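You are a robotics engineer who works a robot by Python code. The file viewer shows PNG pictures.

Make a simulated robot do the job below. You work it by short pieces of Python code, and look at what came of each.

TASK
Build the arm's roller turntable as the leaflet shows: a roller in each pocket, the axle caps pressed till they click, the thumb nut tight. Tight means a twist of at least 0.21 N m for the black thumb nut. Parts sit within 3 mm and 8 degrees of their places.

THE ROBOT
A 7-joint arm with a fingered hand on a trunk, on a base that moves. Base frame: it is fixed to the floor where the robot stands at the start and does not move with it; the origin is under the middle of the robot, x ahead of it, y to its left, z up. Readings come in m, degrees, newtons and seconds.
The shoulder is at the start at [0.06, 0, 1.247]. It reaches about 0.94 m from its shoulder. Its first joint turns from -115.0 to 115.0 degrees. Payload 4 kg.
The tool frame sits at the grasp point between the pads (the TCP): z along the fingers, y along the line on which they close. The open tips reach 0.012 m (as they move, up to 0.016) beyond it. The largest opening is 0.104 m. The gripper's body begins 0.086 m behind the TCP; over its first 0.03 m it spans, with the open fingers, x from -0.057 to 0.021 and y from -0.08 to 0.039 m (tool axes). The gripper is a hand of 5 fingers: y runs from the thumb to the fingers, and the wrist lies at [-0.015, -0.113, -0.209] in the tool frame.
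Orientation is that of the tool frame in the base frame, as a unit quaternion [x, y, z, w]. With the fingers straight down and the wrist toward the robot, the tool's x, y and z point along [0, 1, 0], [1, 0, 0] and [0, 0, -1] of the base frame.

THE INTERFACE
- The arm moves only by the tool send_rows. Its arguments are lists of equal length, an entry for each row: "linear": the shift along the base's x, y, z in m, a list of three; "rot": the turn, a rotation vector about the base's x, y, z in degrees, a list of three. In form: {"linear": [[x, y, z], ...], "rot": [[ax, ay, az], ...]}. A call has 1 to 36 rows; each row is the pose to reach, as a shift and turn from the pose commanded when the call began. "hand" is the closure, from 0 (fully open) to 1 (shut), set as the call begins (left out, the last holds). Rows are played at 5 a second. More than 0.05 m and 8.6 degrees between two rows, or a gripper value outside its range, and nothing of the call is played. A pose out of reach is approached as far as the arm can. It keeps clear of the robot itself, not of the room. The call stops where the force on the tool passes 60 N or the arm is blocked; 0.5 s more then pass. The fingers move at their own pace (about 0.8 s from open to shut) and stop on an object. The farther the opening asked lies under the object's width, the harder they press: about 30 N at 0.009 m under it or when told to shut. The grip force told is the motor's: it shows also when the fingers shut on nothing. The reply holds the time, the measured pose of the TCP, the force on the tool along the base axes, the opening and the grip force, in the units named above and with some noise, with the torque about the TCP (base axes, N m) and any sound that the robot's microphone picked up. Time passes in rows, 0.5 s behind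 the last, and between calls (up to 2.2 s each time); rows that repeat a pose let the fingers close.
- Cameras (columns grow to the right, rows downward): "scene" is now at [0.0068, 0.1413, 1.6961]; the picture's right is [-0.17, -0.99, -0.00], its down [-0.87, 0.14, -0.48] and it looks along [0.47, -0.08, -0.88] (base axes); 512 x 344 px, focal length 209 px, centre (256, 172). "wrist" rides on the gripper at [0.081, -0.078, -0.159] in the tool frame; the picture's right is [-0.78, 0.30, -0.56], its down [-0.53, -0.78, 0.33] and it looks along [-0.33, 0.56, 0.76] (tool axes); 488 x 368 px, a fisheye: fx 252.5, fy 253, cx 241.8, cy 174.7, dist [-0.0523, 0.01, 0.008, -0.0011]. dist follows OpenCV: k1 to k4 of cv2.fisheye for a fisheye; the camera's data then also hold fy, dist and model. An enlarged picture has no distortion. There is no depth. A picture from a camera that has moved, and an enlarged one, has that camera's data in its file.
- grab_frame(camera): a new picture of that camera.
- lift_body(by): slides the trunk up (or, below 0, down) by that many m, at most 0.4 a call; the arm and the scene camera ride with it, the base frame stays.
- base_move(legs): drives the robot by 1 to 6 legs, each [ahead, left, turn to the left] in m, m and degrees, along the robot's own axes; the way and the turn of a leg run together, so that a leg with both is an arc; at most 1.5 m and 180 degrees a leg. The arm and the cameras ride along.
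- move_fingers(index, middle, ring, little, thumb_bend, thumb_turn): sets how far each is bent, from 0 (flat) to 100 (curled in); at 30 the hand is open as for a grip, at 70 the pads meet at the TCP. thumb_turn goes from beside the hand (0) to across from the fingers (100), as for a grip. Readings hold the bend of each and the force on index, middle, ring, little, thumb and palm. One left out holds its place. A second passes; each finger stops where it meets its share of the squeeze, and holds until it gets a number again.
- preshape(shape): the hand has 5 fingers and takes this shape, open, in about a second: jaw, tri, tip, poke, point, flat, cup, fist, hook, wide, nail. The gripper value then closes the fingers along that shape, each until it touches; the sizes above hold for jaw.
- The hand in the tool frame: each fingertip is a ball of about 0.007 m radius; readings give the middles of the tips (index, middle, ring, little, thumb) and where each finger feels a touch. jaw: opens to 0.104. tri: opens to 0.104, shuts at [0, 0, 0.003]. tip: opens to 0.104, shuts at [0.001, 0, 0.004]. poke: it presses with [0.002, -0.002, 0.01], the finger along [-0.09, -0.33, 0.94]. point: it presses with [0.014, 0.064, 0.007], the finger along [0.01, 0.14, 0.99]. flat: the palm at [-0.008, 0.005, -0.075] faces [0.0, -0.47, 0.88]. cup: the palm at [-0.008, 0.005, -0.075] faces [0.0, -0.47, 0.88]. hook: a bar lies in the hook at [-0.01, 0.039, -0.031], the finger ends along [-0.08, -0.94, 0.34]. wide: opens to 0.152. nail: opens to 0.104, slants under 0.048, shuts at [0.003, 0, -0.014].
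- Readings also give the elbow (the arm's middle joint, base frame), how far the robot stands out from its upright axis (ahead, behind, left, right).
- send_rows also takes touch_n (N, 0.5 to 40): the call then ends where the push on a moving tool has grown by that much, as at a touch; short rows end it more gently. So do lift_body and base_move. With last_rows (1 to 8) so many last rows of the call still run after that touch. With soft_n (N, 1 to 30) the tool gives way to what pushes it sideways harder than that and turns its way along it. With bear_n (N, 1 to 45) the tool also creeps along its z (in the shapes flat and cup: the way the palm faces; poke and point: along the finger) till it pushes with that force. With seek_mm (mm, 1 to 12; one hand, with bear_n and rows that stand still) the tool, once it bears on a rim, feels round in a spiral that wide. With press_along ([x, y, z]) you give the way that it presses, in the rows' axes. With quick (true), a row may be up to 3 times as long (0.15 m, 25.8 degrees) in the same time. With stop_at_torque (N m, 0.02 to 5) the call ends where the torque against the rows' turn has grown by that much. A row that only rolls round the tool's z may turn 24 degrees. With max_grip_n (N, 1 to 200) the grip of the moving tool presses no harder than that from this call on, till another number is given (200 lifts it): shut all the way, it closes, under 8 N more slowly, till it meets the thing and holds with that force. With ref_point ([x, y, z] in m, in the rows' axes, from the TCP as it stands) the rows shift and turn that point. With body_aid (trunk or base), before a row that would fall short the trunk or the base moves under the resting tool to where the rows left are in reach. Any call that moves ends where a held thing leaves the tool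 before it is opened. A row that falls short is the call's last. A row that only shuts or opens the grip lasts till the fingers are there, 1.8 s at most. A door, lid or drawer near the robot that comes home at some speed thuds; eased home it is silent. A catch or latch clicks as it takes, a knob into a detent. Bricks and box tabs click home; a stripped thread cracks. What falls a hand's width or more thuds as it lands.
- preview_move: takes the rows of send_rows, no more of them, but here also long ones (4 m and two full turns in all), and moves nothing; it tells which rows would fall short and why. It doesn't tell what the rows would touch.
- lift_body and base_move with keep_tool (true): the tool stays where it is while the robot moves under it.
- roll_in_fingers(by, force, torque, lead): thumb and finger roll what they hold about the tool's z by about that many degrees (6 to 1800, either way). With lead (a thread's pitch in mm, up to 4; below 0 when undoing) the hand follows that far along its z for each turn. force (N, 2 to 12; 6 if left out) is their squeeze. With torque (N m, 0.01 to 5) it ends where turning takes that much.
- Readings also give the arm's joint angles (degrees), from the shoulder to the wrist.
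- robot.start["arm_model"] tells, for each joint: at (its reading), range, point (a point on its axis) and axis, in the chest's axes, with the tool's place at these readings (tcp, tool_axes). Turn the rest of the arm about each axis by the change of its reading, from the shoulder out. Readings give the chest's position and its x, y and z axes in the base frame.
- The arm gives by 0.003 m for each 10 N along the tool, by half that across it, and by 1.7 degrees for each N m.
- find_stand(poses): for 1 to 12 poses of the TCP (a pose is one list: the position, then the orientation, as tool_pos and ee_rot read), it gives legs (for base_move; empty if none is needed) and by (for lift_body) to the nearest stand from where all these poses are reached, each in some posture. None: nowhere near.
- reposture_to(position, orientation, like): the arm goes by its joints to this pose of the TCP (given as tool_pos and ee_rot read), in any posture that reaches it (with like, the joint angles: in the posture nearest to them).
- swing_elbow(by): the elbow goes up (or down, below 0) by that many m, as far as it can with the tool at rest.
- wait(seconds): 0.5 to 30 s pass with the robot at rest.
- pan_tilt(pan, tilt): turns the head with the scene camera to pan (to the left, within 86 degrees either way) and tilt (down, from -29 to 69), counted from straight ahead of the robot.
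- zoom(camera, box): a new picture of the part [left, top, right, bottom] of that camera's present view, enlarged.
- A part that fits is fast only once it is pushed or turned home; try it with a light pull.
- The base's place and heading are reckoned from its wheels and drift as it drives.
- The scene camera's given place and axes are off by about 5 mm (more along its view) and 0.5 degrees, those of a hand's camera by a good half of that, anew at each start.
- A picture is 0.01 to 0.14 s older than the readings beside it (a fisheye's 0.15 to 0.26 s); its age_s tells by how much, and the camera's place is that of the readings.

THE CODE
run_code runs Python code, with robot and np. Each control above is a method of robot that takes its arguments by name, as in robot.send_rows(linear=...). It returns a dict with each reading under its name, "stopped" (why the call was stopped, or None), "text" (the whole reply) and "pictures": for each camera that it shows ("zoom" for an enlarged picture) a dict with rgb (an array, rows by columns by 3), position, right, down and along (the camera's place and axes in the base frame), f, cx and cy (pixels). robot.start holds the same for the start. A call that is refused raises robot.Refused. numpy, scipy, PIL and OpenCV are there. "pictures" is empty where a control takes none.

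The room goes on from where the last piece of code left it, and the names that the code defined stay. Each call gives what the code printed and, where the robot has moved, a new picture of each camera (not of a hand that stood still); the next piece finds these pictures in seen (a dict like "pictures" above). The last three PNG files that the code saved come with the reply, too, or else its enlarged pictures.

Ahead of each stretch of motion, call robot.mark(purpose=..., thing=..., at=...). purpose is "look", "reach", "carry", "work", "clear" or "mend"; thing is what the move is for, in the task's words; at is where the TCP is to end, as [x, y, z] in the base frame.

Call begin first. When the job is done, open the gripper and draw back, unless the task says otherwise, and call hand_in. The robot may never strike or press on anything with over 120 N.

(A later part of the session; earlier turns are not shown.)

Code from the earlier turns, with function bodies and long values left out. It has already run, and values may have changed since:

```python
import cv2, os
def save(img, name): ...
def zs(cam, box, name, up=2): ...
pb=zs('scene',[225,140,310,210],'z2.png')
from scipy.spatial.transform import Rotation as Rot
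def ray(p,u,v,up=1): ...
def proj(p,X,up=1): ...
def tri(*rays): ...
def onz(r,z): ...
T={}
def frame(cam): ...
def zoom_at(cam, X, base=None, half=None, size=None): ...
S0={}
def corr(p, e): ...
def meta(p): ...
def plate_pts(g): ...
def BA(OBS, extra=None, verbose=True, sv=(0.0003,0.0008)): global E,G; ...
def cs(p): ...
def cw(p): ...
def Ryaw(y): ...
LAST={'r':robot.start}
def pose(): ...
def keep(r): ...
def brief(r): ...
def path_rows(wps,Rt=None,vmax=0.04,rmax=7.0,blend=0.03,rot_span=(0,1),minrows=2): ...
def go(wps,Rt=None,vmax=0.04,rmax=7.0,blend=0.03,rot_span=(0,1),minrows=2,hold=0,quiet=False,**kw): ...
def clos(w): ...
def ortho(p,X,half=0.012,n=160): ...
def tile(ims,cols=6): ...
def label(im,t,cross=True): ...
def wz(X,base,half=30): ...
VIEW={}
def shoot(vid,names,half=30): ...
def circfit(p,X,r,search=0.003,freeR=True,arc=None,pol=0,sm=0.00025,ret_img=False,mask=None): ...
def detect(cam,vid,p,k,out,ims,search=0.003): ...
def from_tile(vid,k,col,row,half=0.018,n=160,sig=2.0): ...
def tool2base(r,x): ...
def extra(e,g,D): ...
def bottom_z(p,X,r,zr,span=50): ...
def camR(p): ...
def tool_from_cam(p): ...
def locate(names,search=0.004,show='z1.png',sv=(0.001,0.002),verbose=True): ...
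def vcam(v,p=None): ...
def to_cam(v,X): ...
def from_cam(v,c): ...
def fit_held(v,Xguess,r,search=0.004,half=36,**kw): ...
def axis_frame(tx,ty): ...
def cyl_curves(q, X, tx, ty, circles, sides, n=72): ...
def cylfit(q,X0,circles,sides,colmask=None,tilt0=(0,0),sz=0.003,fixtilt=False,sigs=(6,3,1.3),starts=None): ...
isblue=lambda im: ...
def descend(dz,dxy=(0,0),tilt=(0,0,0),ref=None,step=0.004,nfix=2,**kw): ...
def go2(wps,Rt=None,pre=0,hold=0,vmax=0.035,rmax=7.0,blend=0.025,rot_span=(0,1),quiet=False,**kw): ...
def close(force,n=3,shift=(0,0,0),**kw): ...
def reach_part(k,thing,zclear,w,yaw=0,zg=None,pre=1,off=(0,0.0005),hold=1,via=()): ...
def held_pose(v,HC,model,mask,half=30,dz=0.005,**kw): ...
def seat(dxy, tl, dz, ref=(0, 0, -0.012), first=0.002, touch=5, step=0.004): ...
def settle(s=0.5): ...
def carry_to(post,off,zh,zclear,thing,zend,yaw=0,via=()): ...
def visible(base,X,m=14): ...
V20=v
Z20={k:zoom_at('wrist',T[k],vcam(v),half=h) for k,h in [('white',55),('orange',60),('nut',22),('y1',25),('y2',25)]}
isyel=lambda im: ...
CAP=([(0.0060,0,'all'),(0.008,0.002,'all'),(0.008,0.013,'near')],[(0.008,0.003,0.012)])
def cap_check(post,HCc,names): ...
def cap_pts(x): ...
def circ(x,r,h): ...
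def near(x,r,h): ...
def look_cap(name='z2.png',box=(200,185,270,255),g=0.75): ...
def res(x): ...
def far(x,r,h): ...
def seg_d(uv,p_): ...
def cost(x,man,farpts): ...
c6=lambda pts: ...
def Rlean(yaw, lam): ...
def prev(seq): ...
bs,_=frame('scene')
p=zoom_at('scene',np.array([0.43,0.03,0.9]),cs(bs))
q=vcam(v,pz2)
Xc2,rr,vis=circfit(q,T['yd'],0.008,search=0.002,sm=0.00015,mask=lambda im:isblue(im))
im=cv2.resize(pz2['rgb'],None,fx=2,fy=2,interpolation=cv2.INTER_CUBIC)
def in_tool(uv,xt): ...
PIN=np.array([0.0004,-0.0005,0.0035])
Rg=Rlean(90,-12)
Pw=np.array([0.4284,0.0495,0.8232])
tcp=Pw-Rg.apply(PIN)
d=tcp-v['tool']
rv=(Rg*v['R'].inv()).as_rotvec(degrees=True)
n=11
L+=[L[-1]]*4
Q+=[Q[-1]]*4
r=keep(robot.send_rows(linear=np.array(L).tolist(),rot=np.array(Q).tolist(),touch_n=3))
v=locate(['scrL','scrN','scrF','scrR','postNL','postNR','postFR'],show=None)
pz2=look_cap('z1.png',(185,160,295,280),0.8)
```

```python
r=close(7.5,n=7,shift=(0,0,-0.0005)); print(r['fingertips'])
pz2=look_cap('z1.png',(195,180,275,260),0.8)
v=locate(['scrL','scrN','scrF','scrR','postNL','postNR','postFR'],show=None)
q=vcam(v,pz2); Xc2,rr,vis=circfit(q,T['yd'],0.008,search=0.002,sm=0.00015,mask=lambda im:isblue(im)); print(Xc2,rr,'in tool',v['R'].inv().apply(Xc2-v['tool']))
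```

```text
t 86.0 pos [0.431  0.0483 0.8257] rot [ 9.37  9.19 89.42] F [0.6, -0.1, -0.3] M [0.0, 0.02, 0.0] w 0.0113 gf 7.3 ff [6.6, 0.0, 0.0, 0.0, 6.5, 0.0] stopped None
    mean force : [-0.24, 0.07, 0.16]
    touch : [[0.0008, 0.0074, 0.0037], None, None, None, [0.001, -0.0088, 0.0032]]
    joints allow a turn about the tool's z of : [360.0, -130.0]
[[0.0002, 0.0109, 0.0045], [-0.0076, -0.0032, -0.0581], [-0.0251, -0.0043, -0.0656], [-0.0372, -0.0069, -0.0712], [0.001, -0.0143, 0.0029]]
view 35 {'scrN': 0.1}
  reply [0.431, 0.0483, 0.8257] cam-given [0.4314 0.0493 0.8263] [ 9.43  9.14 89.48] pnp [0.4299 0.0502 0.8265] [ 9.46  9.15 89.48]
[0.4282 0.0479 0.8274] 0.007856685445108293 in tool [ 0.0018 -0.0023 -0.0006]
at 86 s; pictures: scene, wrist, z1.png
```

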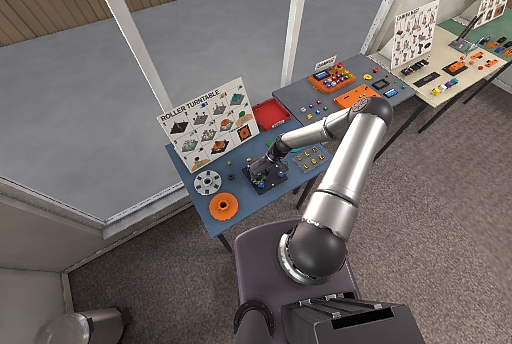

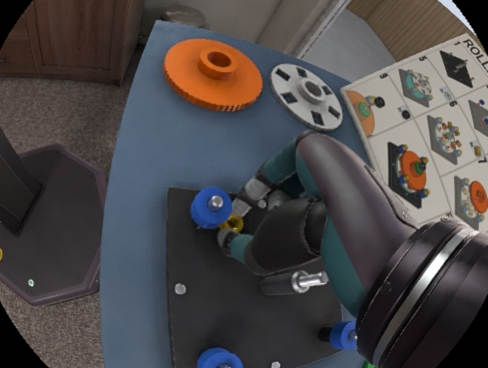

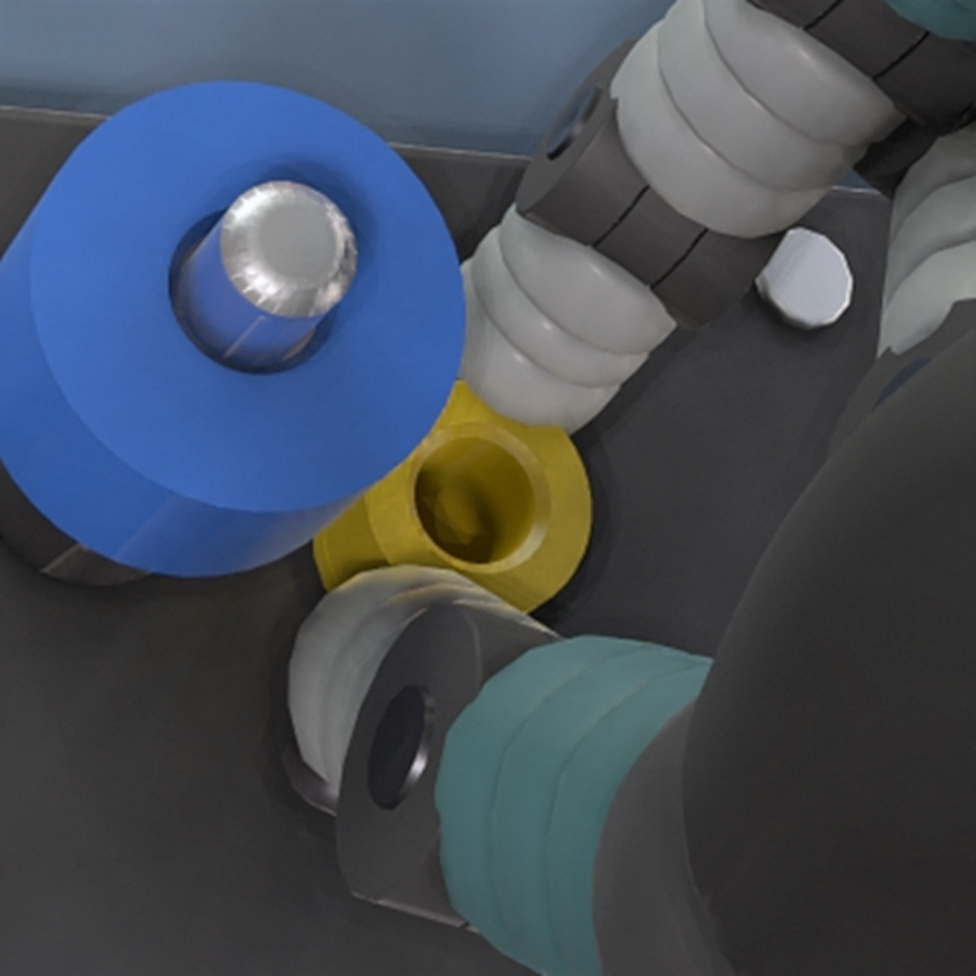

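```python
p0,_=pose()
robot.mark(purpose='mend',thing='yellow axle cap',at=[0.382,0.135,0.8125])
Rt=Rlean(90,70)
r=go2([p0+[0.005,0.003,0.008],p0+[0.012,0.008,0.058],[0.41,0.115,0.885],[0.382,0.135,0.865],[0.382,0.135,0.828]],Rt,vmax=0.02,rmax=7.5,blend=0.015,rot_span=(0.3,0.95),hold=4); print(r['fingertips'],r['joint angles'])
pz2=look_cap('z1.png',(185,160,295,280),0.8)
bs,_=frame('scene')
p=zoom_at('scene',np.array([0.37,0.12,0.83]),cs(bs)); save(cv2.resize(p['rgb'],None,fx=2,fy=2,interpolation=cv2.INTER_CUBIC),'z2.png')
```

```text
t 91.3 pos [0.3827 0.1371 0.8273] rot [-54.73 -54.35  77.88] F [-0.7, -0.6, -0.2] M [0.0, -0.01, 0.03] w 0.0113 gf 7.3 ff [6.5, 0.0, 0.0, 0.0, 6.4, 0.0] stopped None
    mean force : [-0.01, -0.05, 0.1]
    touch : [[0.0007, 0.0069, 0.0037], None, None, None, [0.0012, -0.0093, 0.0024]]
    joints allow a turn about the tool's z of : [0.0, -130.0]
[[0.0002, 0.0109, 0.0045], [-0.0083, -0.002, -0.0585], [-0.0252, -0.0044, -0.0664], [-0.0369, -0.005, -0.0708], [0.001, -0.0143, 0.0029]] [41.1, 107.5, 19.7, 119.7, -60.3, -70.7, -131.4]
at 91 s; pictures: scene, wrist, z1.png, z2.png
```

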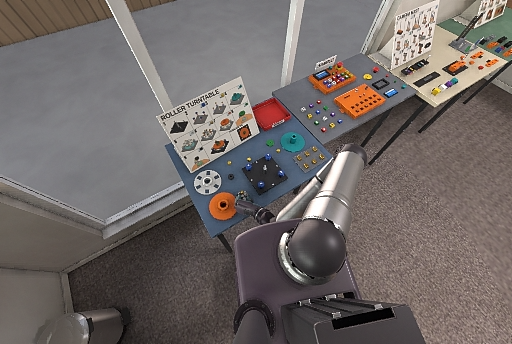

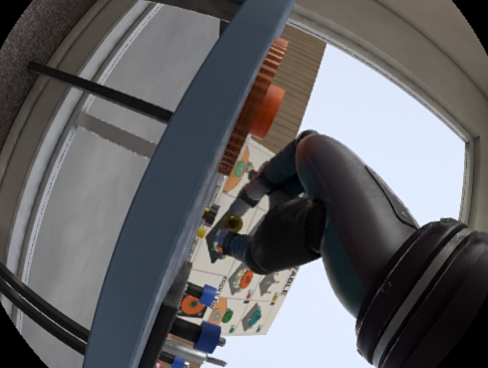

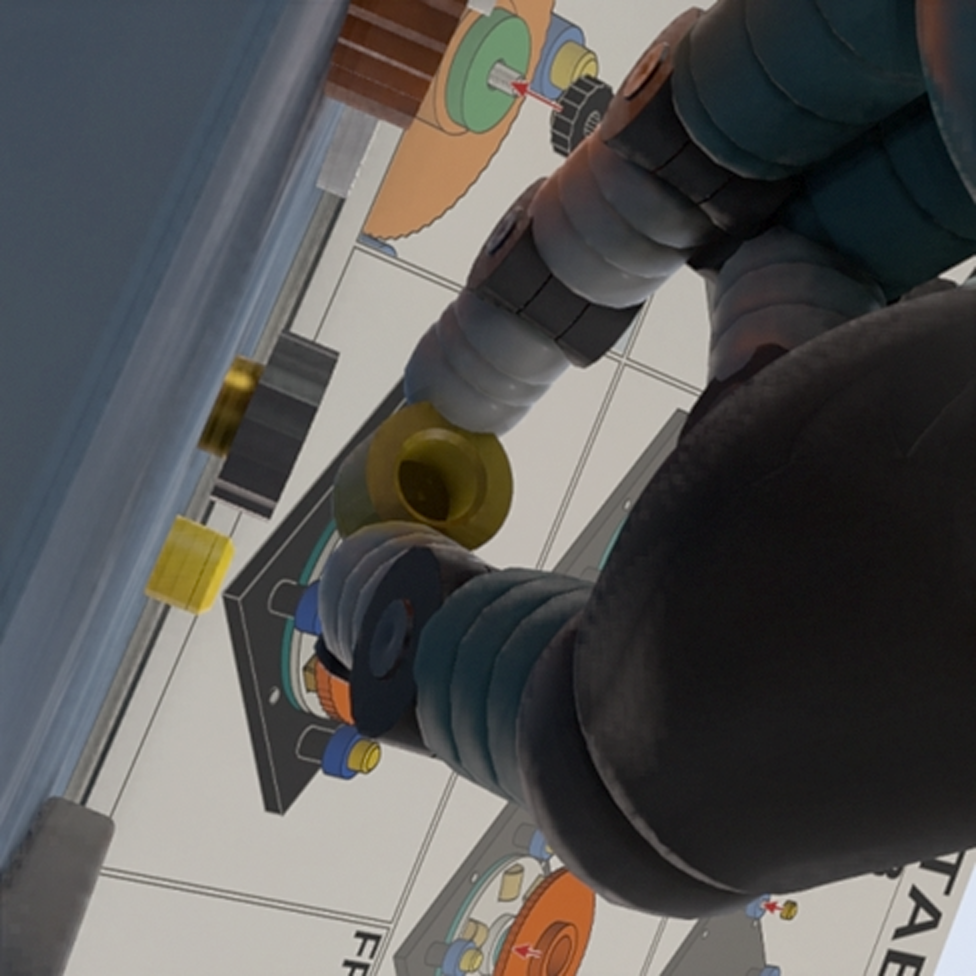

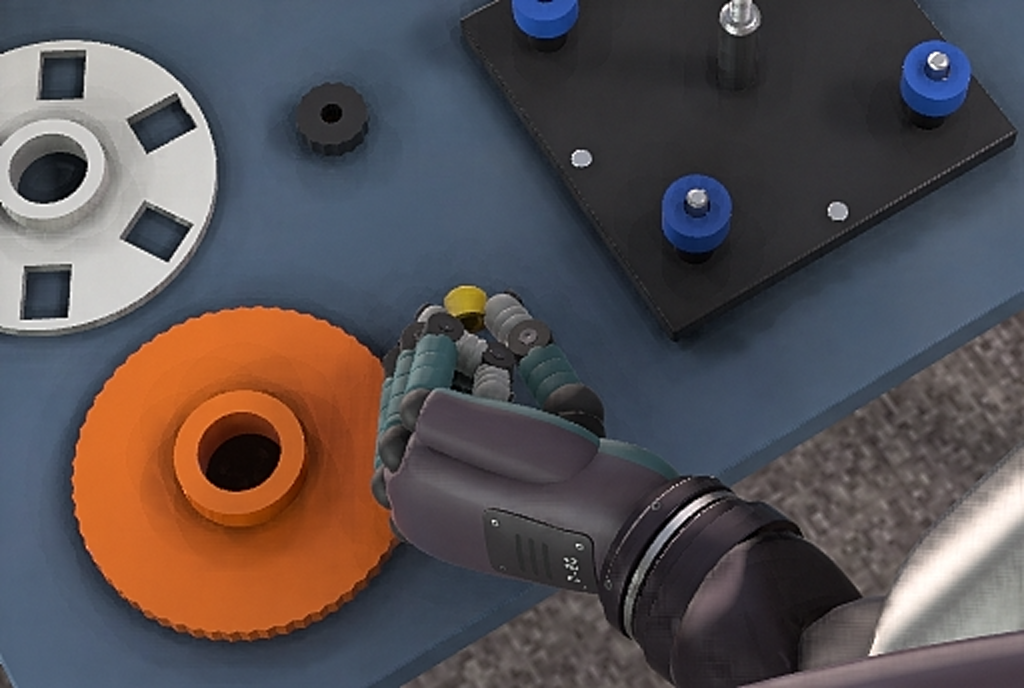

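```python
isor=lambda im:(im[...,0]>1.5*im[...,1])&(im[...,0]>2.2*im[...,2])
def two_view_circle(views,X0,r,search=0.004,iters=2,**kw):
    X=np.array(X0,float)
    for it in range(iters):
        rays=[];rs=[];ims=[]
        for q in views:
            Xn,rr,vis=circfit(q,X,r,search=search if it==0 else 0.0015,**kw); d=Xn-q['position']; rays.append((q['position'],d/np.linalg.norm(d))); rs.append(rr); ims.append(vis)
        X,e=tri(*rays); r=np.mean(rs)
    return X,rs,e,ims
v33=VIEW[33]
vo=[cs(S0['orange']),vcam(V20,Z20['orange'])]
Xo,rs,e,ims=two_view_circle(vo,[0.3465,0.225,0.826],0.024); print('orange hub',Xo,rs,e)
print(bottom_z(vo[0],Xo,rs[0],(0.80,0.83)))
Xr,rr,vis=circfit(vo[0],np.r_[Xo[:2],0.813],0.063,search=0.003); print(Xr,rr); ims.append(vis)
print(bottom_z(vo[0],Xo,rr,(0.795,0.82),span=25))
vw=[cs(S0['white']),vcam(V20,Z20['white'])]
Xw,rs,e,ims2=two_view_circle(vw,[0.4767,0.288,0.818],0.022); print('white hub',Xw,rs,e)
Xr,rr,vis=circfit(vw[0],np.r_[Xw[:2],0.807],0.063,search=0.003); print(Xr,rr); ims2.append(vis)
print(bottom_z(vw[0],Xw,rr,(0.795,0.82),span=25))
save(tile(ims+ims2,6),'z1.png')
```

```text
orange hub [0.3468 0.2249 0.8247] [np.float64(0.02401648058910729), np.float64(0.024001008541760568)] [0.0001 0.0001]
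[(np.float64(0.8247), np.float64(1.0))]
[0.3459 0.2247 0.813 ] 0.06342873830555434
[(np.float64(0.8009), np.float64(0.7)), (np.float64(0.8108), np.float64(1.0))]
white hub [0.4789 0.2888 0.8175] [np.float64(0.022024623592130865), np.float64(0.022000148879117058)] [0. 0.]
[0.4787 0.2888 0.807 ] 0.06404786301396792
[(np.float64(0.8066), np.float64(1.0)), (np.float64(0.8173), np.float64(0.46))]
at 91 s; pictures: z1.png
```

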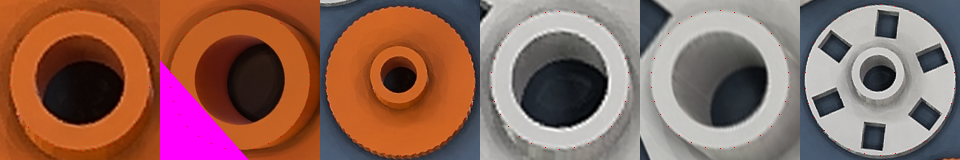

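```python
p0,_=pose(); dx,dy=0.375-p0[0],0.110-p0[1]
robot.mark(purpose='mend',thing='yellow axle cap',at=[0.375,0.110,0.8125])
L=[[dx*w,dy*w,z] for w,z in [(0.17,0),(0.35,-0.0005),(0.53,-0.001),(0.7,-0.002),(0.86,-0.0035),(0.96,-0.006),(1,-0.009),(1,-0.0115),(1,-0.0135),(1,-0.015),(1,-0.0165),(1,-0.018)]]
r=keep(robot.send_rows(linear=L,rot=[[0,0,0]]*len(L),touch_n=2)); brief(r)
bs,_=frame('scene')
p=zoom_at('scene',np.array([0.375,0.11,0.82]),cs(bs)); save(cv2.resize(p['rgb'],None,fx=2,fy=2,interpolation=cv2.INTER_CUBIC),'z2.png')
```

```text
t 94.1 pos [0.3737 0.1086 0.8109] rot [-54.73 -54.35  77.88] F [0.0, 0.6, 0.2] M [0.01, 0.02, -0.02] w 0.0113 gf 7.6 ff [6.5, 0.0, 0.0, 0.0, 6.6, 0.0] stopped None
    touch : [[0.0004, 0.0069, 0.004], None, None, None, [0.0016, -0.0089, 0.0039]]
    joints allow a turn about the tool's z of : [0.0, -130.0]
at 94 s; pictures: scene, wrist, z2.png
```

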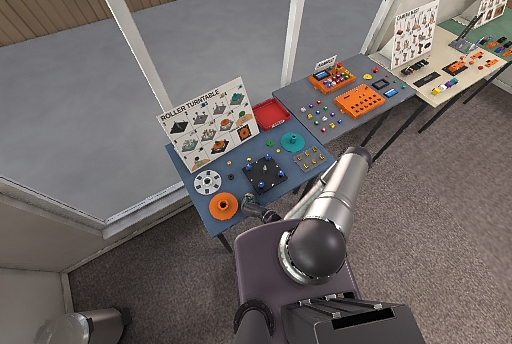

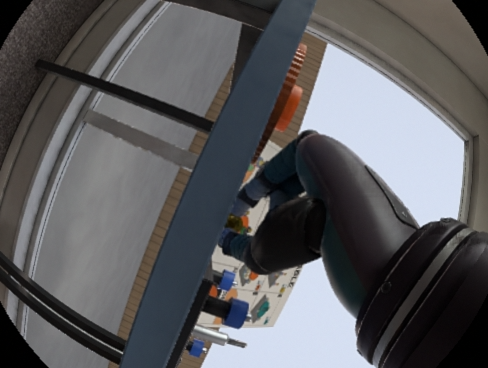

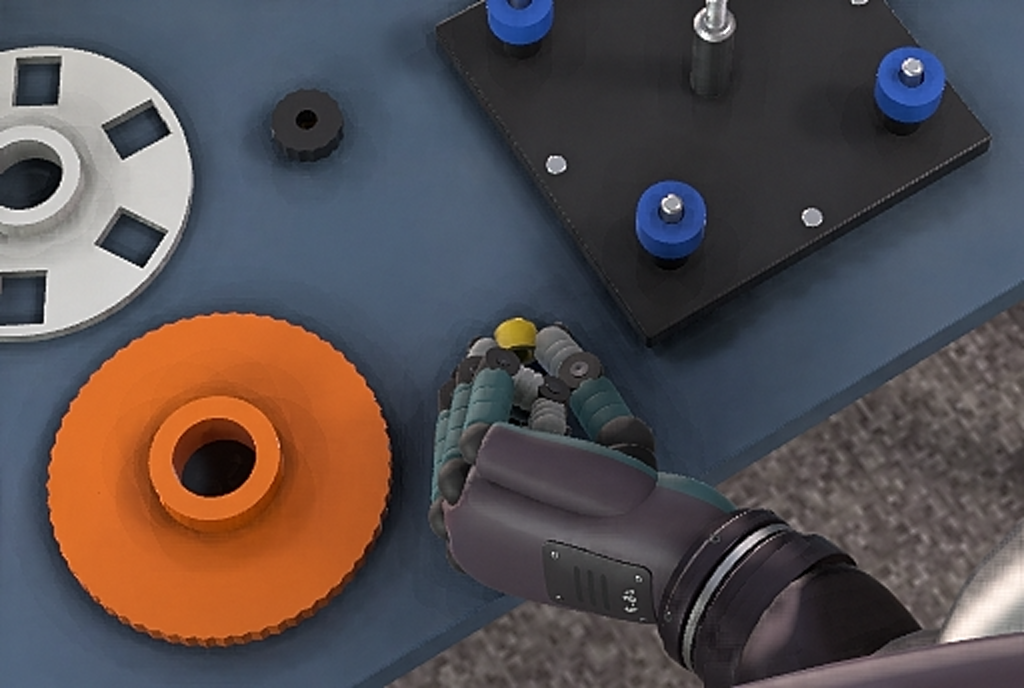

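```python
r=keep(robot.send_rows(linear=[[0,0,-0.001*i] for i in range(1,5)],rot=[[0,0,0]]*4,touch_n=1.5)); brief(r)
p0,Rc=pose()
robot.mark(purpose='mend',thing='yellow axle cap',at=[0.378,0.109,0.817])
n=14; ref=Rc.apply(PIN)
t=np.arange(1,n+1)/n; w=0.6*t+0.4*(0.5-0.5*np.cos(np.pi*t))
L=[[0,0,0],[0,0,0.0005]]+[[0,0,0.0005+0.0055*min(1,3*a)] for a in t]; Q=[[0,0,0]]*2+[[0,92*a,0] for a in w]
L+=[L[-1]]*4; Q+=[Q[-1]]*4
r=keep(robot.send_rows(linear=L,rot=Q,ref_point=ref.tolist(),hand=clos(0.032))); brief(r); print(r['fingertips'],r['joint angles'])
pz2=look_cap('z1.png',(185,160,295,280),0.8)
bs,_=frame('scene')
ps=zoom_at('scene',np.array([0.375,0.11,0.82]),cs(bs)); save(cv2.resize(ps['rgb'],None,fx=2,fy=2,interpolation=cv2.INTER_CUBIC),'z2.png')
```

```text
t 95.3 pos [0.3736 0.11   0.8101] rot [-54.73 -54.35  77.88] F [1.3, -0.4, 0.2] M [0.02, 0.0, -0.01] w 0.0112 gf 7.1 ff [6.4, 0.0, 0.0, 0.0, 6.7, 0.1] stopped stopped in row 4: the force on the tool changed by as much as was asked; the commanded pose now lies on the row's line, as far along as the tool got
    touch : [[-0.0002, 0.0065, 0.0039], None, None, None, [0.0, -0.0091, 0.0029]]
    joints allow a turn about the tool's z of : [0.0, -130.0]
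    stopped in row 4 : the force on the tool changed by as much as was asked; the commanded pose now lies on the row's line, as far along as the tool got
t 100.3 pos [0.3782 0.1096 0.816 ] rot [17.38 17.38 89.01] F [-0.1, 0.7, 0.4] M [-0.02, -0.04, -0.01] w 0.0314 gf 0.1 ff [0.1, 0.0, 0.0, 0.0, 0.1, 0.0] stopped None
    mean force : [-0.19, 0.21, -0.11]
    joints allow a turn about the tool's z of : [110.0, -140.0]
[[0.0004, 0.0227, 0.0043], [-0.0091, -0.0039, -0.0482], [-0.0246, -0.0074, -0.055], [-0.0358, -0.0086, -0.0624], [0.0001, -0.0243, 0.003]] [33.5, 84.4, 40.0, 94.9, -17.1, 38.1, -82.6]
at 100 s; pictures: scene, wrist, z1.png, z2.png
```

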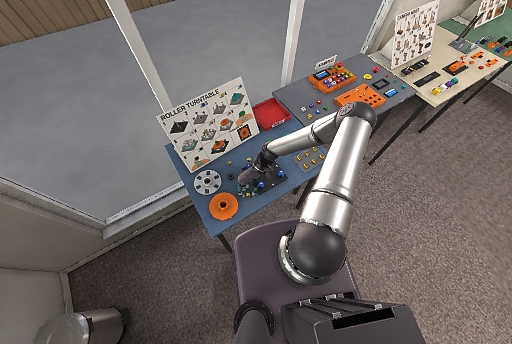

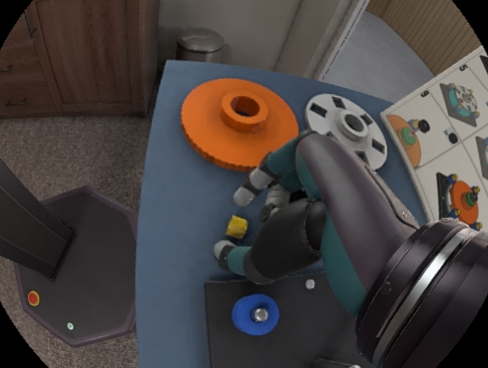

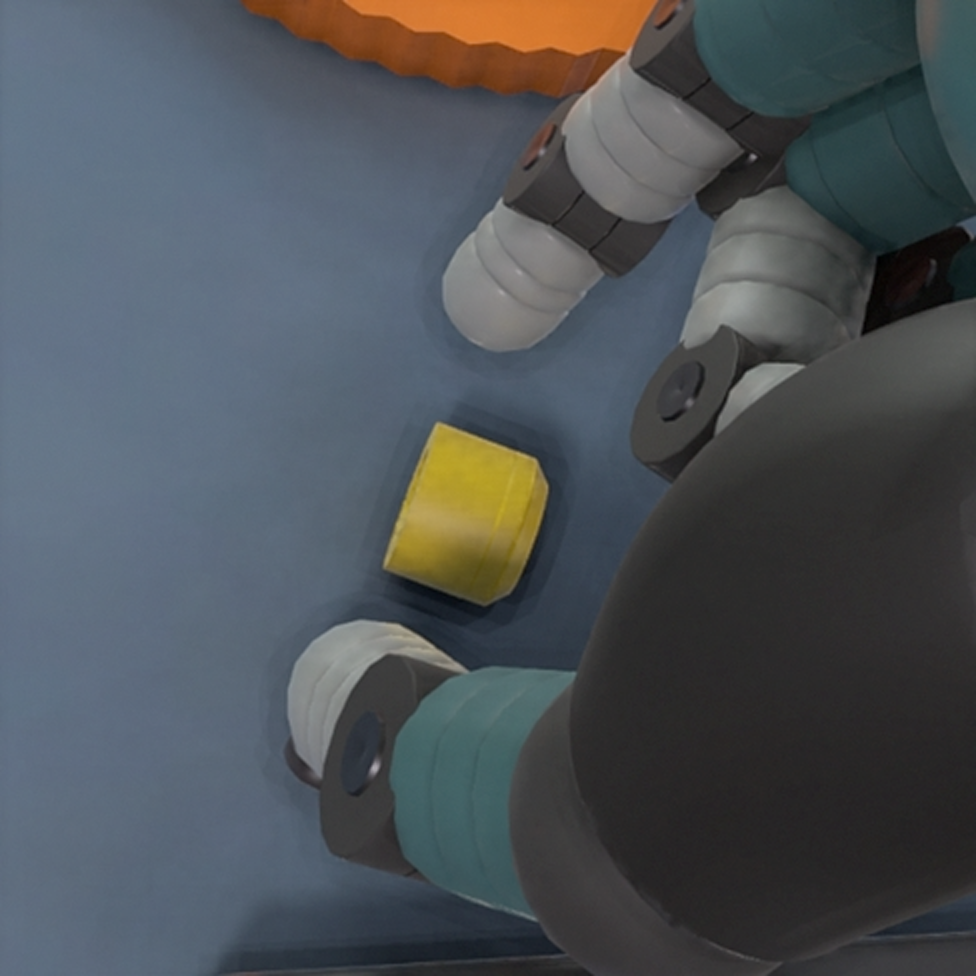

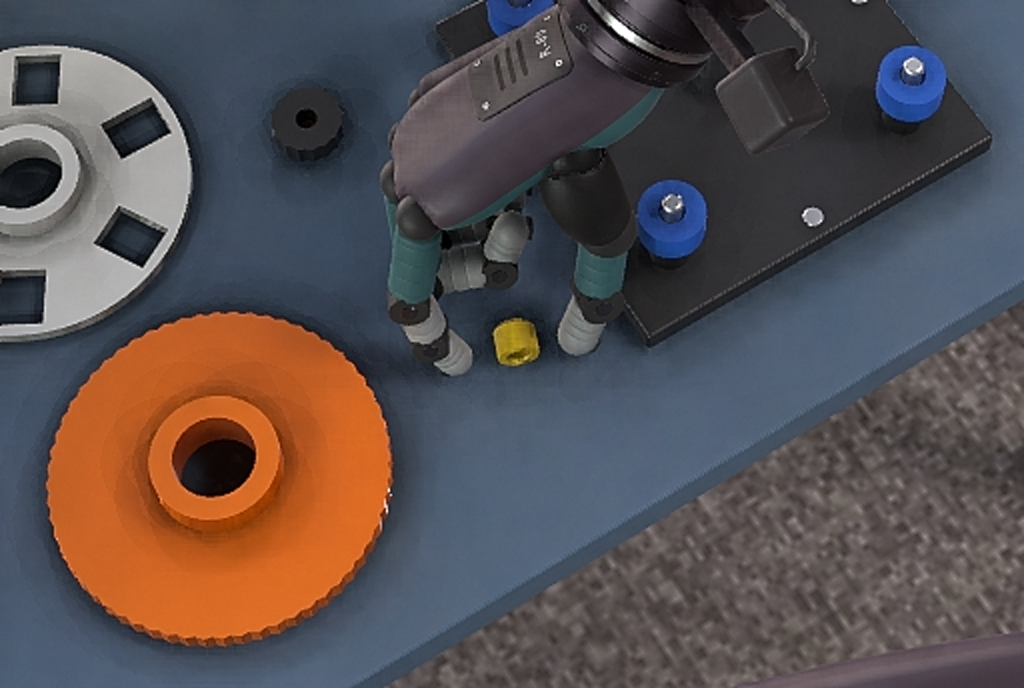

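```python
v=locate(['postNL','scrL','scrN'],show=None)
q=vcam(v,pz2)
cc=[onz(ray(q,*uv,up=2),0.8102) for uv in [(438,423),(384,568),(537,459),(487,605)]]
m=(cc[0]+cc[1])/2; e_=(cc[2]+cc[3])/2; print(m,e_,np.linalg.norm(cc[0]-cc[1]),np.linalg.norm(m-e_),np.degrees(np.arctan2(*(e_-m)[1::-1])))
X,tl,sc_,vis=cylfit(q,m+[0.013,0,0],*CAP,colmask=isyel,tilt0=(0,np.pi/2),sz=0.001,starts=[(0,0,0,0)]); ax=axis_frame(*tl)[:,2]; print(X,ax,sc_); save(vis,'z1.png')
print('pinch centre',v['tool']+v['R'].apply(PIN))
```

```text
view 36 {'postNL': 0.2, 'scrL': 0.2}
  reply [0.3782, 0.1096, 0.816] cam-given [0.379  0.11   0.8166] [17.44 17.44 89.11] pnp [0.3775 0.11   0.8165] [17.47 17.44 89.13]
[0.3741 0.1079 0.8102] [0.3852 0.1083 0.8102] 0.01691392457177896 0.011152153995572444 1.980934055023164
[0.3875 0.1085 0.8096] [ 0.9937 -0.0226  0.1094] -0.8935739561632585
pinch centre [0.3758 0.1095 0.8134]
at 100 s; pictures: z1.png
```

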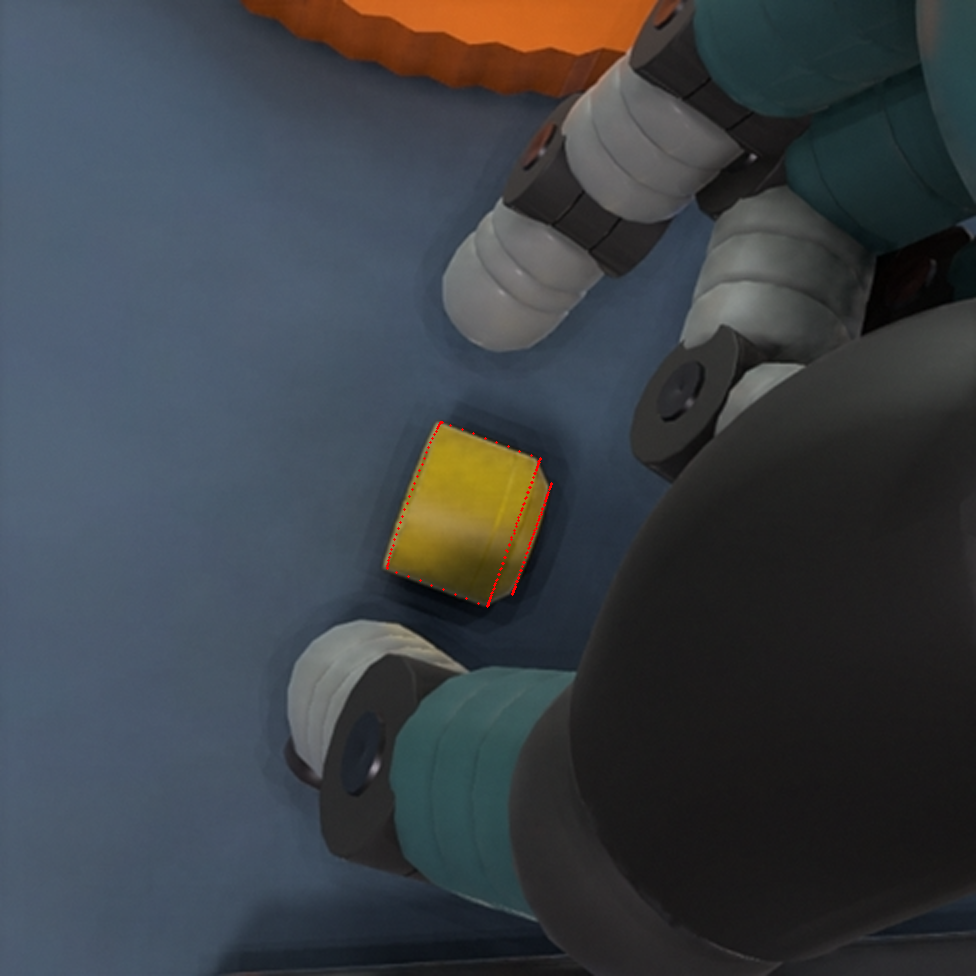

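```python
robot.mark(purpose='mend',thing='yellow axle cap',at=[0.3848,0.1085,0.813])
d=np.array([0.0066,-0.0006,-0.003])
L=[list(d*0.5),list(d),list(d),list(d)]
r=keep(robot.send_rows(linear=L,rot=[[0,0,0]]*4)); brief(r)
r=close(7.5,n=7); print(r['fingertips'])
pz2=look_cap('z1.png',(195,180,275,260),0.8)
v=locate(['postNL','scrL','scrN'],show=None)
q=vcam(v,pz2)
X,tl,sc_,vis=cylfit(q,np.array([0.3873,0.1075,0.8102]),*CAP,colmask=isyel,tilt0=(0,np.pi/2),fixtilt=True,sz=0.0005,starts=[(0,0,0,0)]); ax=axis_frame(*tl)[:,2]; print(X,ax,sc_); save(vis,'z1.png')
print('pinch centre',v['tool']+v['R'].apply(PIN))
```

```text
t 101.2 pos [0.3864 0.1093 0.8136] rot [17.38 17.38 89.01] F [-0.4, -0.1, -0.7] M [-0.01, 0.01, 0.0] w 0.0314 gf 0.0 ff [0.0, 0.0, 0.1, 0.0, 0.0, 0.0] stopped None
    mean force : [0.1, 0.14, -0.02]
    joints allow a turn about the tool's z of : [110.0, -130.0]
t 103.8 pos [0.3864 0.1093 0.814 ] rot [17.38 17.38 89.01] F [0.5, -0.1, 1.4] M [0.02, 0.01, 0.01] w 0.007 gf 7.7 ff [8.1, 0.0, 0.0, 0.0, 7.9, 0.1] stopped None
    mean force : [-0.06, 0.09, 0.88]
    touch : [[0.0003, 0.006, 0.0049], None, None, None, [0.0001, -0.0105, 0.0051]]
    joints allow a turn about the tool's z of : [110.0, -130.0]
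[[0.001, 0.01, 0.0049], [-0.0086, -0.0015, -0.0588], [-0.0247, -0.0054, -0.0654], [-0.0373, -0.0051, -0.0698], [-0.0001, -0.0154, 0.0032]]
view 37 {'postNL': 0.5, 'scrL': 0.3}
  reply [0.3864, 0.1093, 0.814] cam-given [0.3855 0.1097 0.8142] [17.25 17.46 89.07] pnp [0.3839 0.109  0.8141] [17.27 17.47 89.09]
[0.3865 0.1061 0.81  ] [1. 0. 0.] -0.5549086636777655
pinch centre [0.3822 0.1085 0.811 ]
at 104 s; pictures: scene, wrist, z1.png
```

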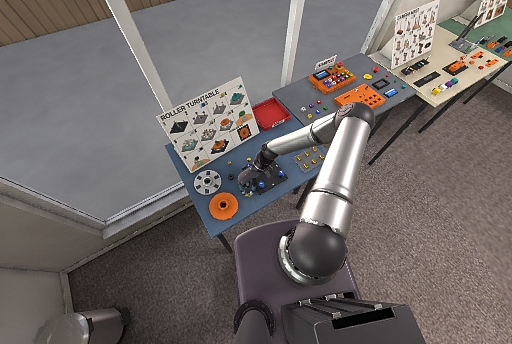

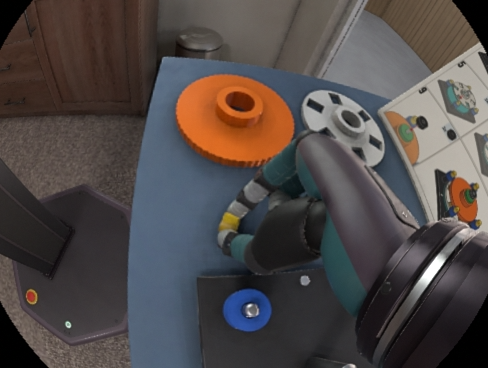

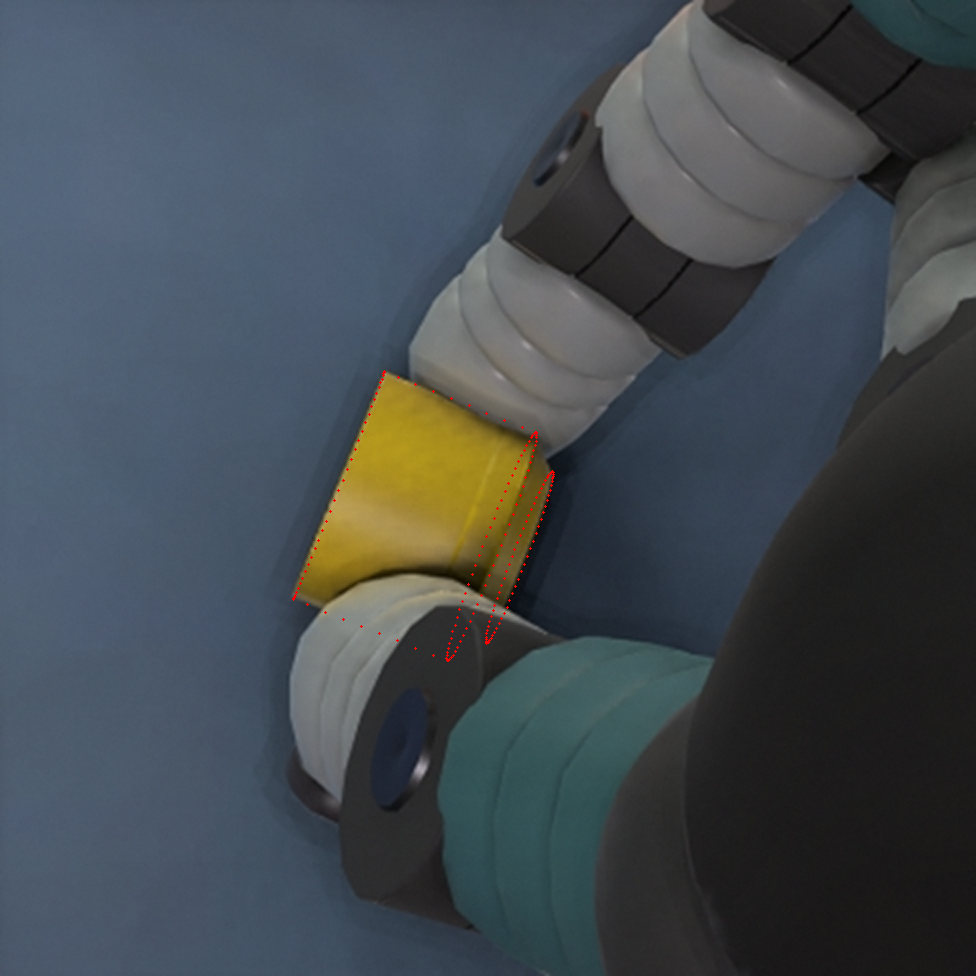

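```python
Bt=v['R'].inv().apply(X-[0.013,0,0]-v['tool']); At=v['R'].inv().apply([1,0,0]); HCd=to_cam(v,X)
Rt=Rot.from_euler('y',-90,degrees=True)*v['R']
hov=np.array([0.4057,0.0442,0.867])-Rt.apply(Bt)+[0.001,0.0005,-0.0003]; print(hov)
p0,_=pose()
prev([(p0+[0,0,0.06],Rlean(90,0)),(hov+[0,0.02,0.015],Rlean(90,50)),(hov,Rt),(hov-[0,0,0.016],Rt)])
robot.mark(purpose='mend',thing='yellow axle cap',at=(hov-[0,0,0.016]).tolist())
r=go2([p0+[0,0,0.075],hov+[0,0,0.016],hov],Rt,vmax=0.02,rmax=7.5,blend=0.025,rot_span=(0.1,0.9),hold=5); print(r['fingertips'],r['joint angles'])
pz2=look_cap('z1.png',(185,180,265,260),0.7)
bs,_=frame('scene')
ps=zoom_at('scene',np.array([0.43,0.03,0.85]),cs(bs)); save(cv2.resize(ps['rgb'],None,fx=2,fy=2,interpolation=cv2.INTER_CUBIC),'z2.png')
```

```text
[0.4026 0.0477 0.877 ]
every row is in reach
fingertips at the last pose, as now bent (base frame): [[0.406, 0.058, 0.858], [0.35, 0.046, 0.89], [0.35, 0.043, 0.908], [0.351, 0.043, 0.921], [0.405, 0.033, 0.859]]
t 108.9 pos [0.4011 0.0458 0.8764] rot [-53.11 -52.74  78.63] F [0.1, 0.1, -0.1] M [0.0, -0.02, 0.0] w 0.007 gf 7.5 ff [7.4, 0.0, 0.1, 0.1, 7.2, 0.0] stopped None
    mean force : [0.1, 0.03, -0.05]
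    touch : [[0.0005, 0.0059, 0.0051], None, None, None, [0.0004, -0.0089, 0.0049]]
    joints allow a turn about the tool's z of : [50.0, -130.0]
[[0.001, 0.01, 0.0049], [-0.0086, -0.0015, -0.0588], [-0.0249, -0.0045, -0.0661], [-0.0371, -0.0052, -0.0709], [-0.0001, -0.0154, 0.0032]] [56.7, 91.1, 18.9, 125.9, -70.9, -57.6, -119.4]
at 109 s; pictures: scene, wrist, z1.png, z2.png
```

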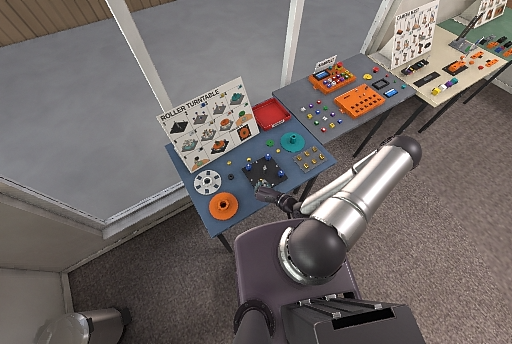

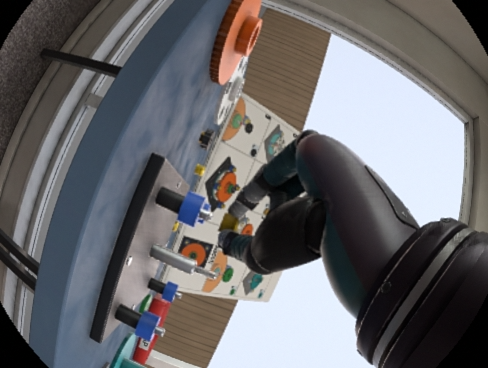

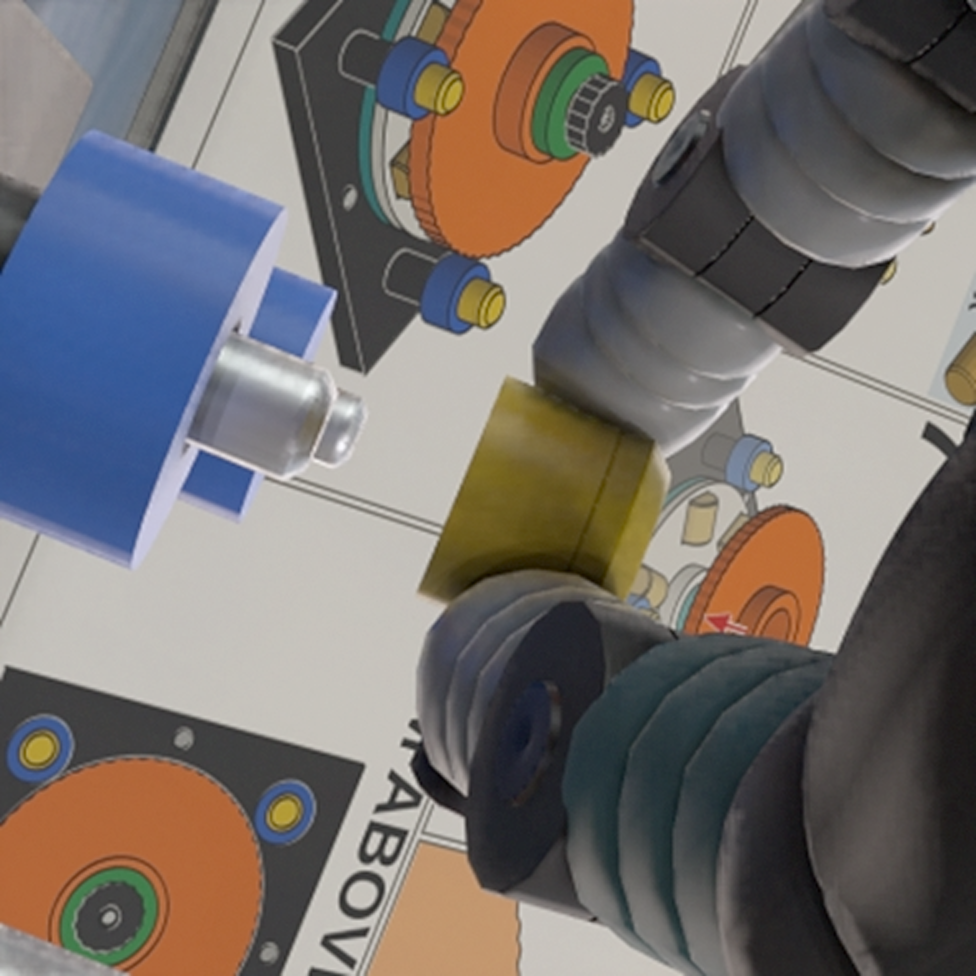

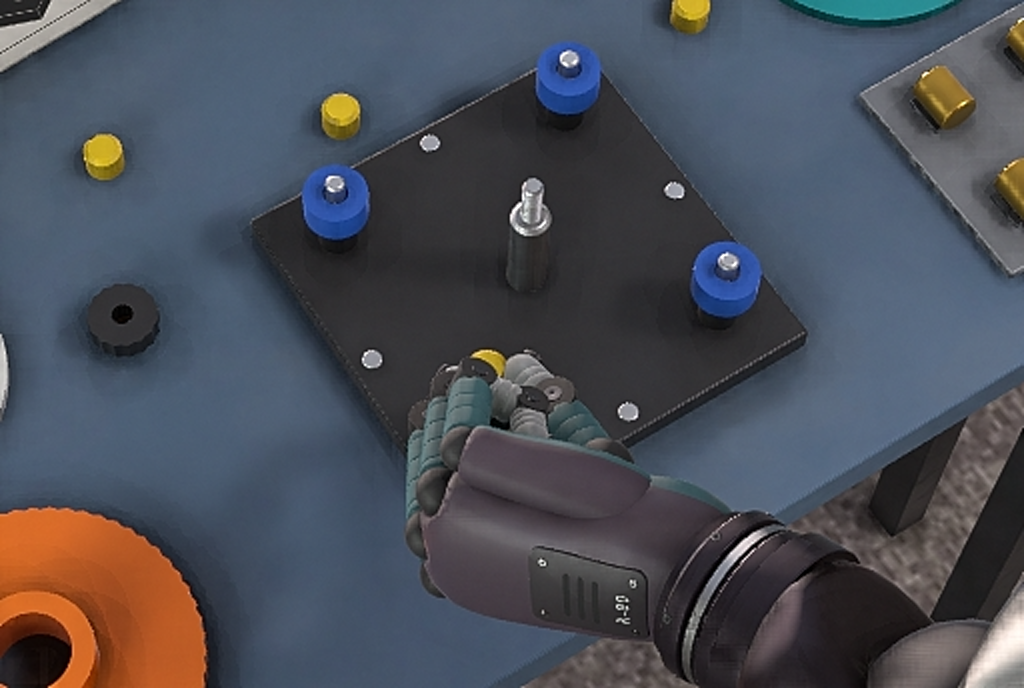

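```python
q=cw(pz2)
def centre_from_tangents(q,a,b,r):
    o,d1=ray(q,*a,up=2); _,d2=ray(q,*b,up=2); m=d1+d2; m/=np.linalg.norm(m); half=np.arccos(d1@d2)/2
    return o+m*r/np.sin(half), r/np.sin(half), m
Wc,dw,mw=centre_from_tangents(q,(287,209),(133,569),0.013)
Pc,dp,_=centre_from_tangents(q,(326,369),(281,479),0.004)
Cc,dc,mc=centre_from_tangents(q,(508,377),(419,592),0.008)
print('wheel',Wc,dw,'post',Pc,dp,'cap',Cc,dc,mc)
t0,Rg0=tool_from_cam(q if False else frame('wrist')[0]); print('cap by kinematics',t0+Rg0.apply(Bt),Rg0.apply(At))
# scene: local correction from screws, then far arc of the cap
qs=cs(ps); offs=[]
for k in ['scrL','scrN','postFL','postNR']:
    Xn,rr,_=circfit(qs,T[k],0.004,search=0.003,pol=1); offs.append(Xn-T[k]); print(k,(Xn-T[k])*1000)
zc=0.8502+(Cc[2]-Wc[2])+0.011
Xn,rr,vis=circfit(qs,np.array([0.4057,0.0442,zc]),0.008,search=0.004,freeR=False,arc=(-60,55),mask=lambda im:~(cv2.dilate(isyel(im).astype(np.uint8),np.ones((21,21)))>0)); print(zc,Xn,Xn-np.mean(offs,0))
save(cv2.resize(vis,None,fx=4,fy=4),'z1.png')
```

```text
wheel [0.409  0.044  0.8485] 0.20056706008981212 post [0.411  0.0448 0.8551] 0.2023083605192898 cap [0.4146 0.0466 0.867 ] 0.20627238506478365 [0.9264 0.3761 0.0192]
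cap by kinematics [0.4064 0.0435 0.8667] [-0.0035  0.0018  1.    ]
scrL [-0.1683  0.1299  0.    ]
scrN [-0.1164  0.1031  0.    ]
postFL [-0.185   0.4127  0.    ]
postNR [-0.1906  0.3982  0.    ]
0.8797296050793125 [0.4065 0.0447 0.8797] [0.4066 0.0444 0.8797]
at 109 s; pictures: z1.png
```

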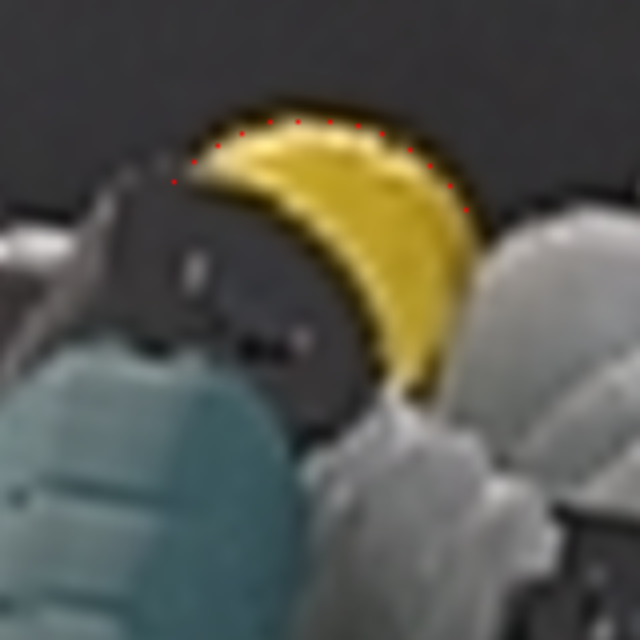

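```python
robot.mark(purpose='mend',thing='yellow axle cap',at=[0.4005,0.0453,0.858])
r=descend(-0.019,(-0.0006,-0.0005),step=0.002,touch_n=4); print(r['text'])
pz2=look_cap('z1.png',(185,180,265,260),0.7)
```

```text
t 111.3 pos [0.4015 0.0468 0.8587] rot [-53.05 -52.86  78.49] F [-0.1, -0.7, 2.8] M [-0.03, -0.04, 0.0] w 0.0067 gf 7.1 ff [7.3, 0.0, 0.0, 0.0, 7.6, 0.0] stopped None
    touch : [[-0.0001, 0.0065, 0.005], None, None, None, [-0.0006, -0.0083, 0.0044]]
    joints allow a turn about the tool's z of : [40.0, -130.0]
time_s: 111.3
tool_pos: [0.4015, 0.0468, 0.8587]
ee_rot: [-0.002, 0.828, -0.001, 0.56]
ft_force: [-0.1, -0.7, 2.8]
moment: [-0.03, -0.04, 0.0]
gripper_width: 0.0067
gripper_force: 7.1
shape: tip
bend: [66.0, 100.0, 100.0, 100.0, 65.0, 100.0]
finger forces: [7.3, 0.0, 0.0, 0.0, 7.6, 0.0]
fingertips: [[0.001, 0.01, 0.0049], [-0.0086, -0.0015, -0.0588], [-0.0249, -0.0045, -0.0661], [-0.0371, -0.0052, -0.0709], [-0.0012, -0.0146, 0.0028]]
touch: [[-0.0001, 0.0065, 0.005], -, -, -, [-0.0006, -0.0083, 0.0044]]
joint angles: [56.2, 93.9, 17.8, 123.1, -72.1, -58.3, -119.1]
elbow: [0.2521, -0.2913, 1.2171]
joints allow a turn about the tool's z of: [40.0, -130.0]
trunk travel left (down, up): [-0.822, 0.168]
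robot x, y, heading: [0.0024, 0.0007, 0.1]
stands out: [0.417, 0.276, 0.276, 0.375]
chest position: [0.0017, 0.0002, 1.2409]
chest axes: [[1.0, 0.0, -0.0008], [0.0, 1.0, 0.0003], [0.0008, -0.0003, 1.0]]
head pan, tilt: [-9.5, 61.3]
at 111 s; pictures: scene, wrist, z1.png
```

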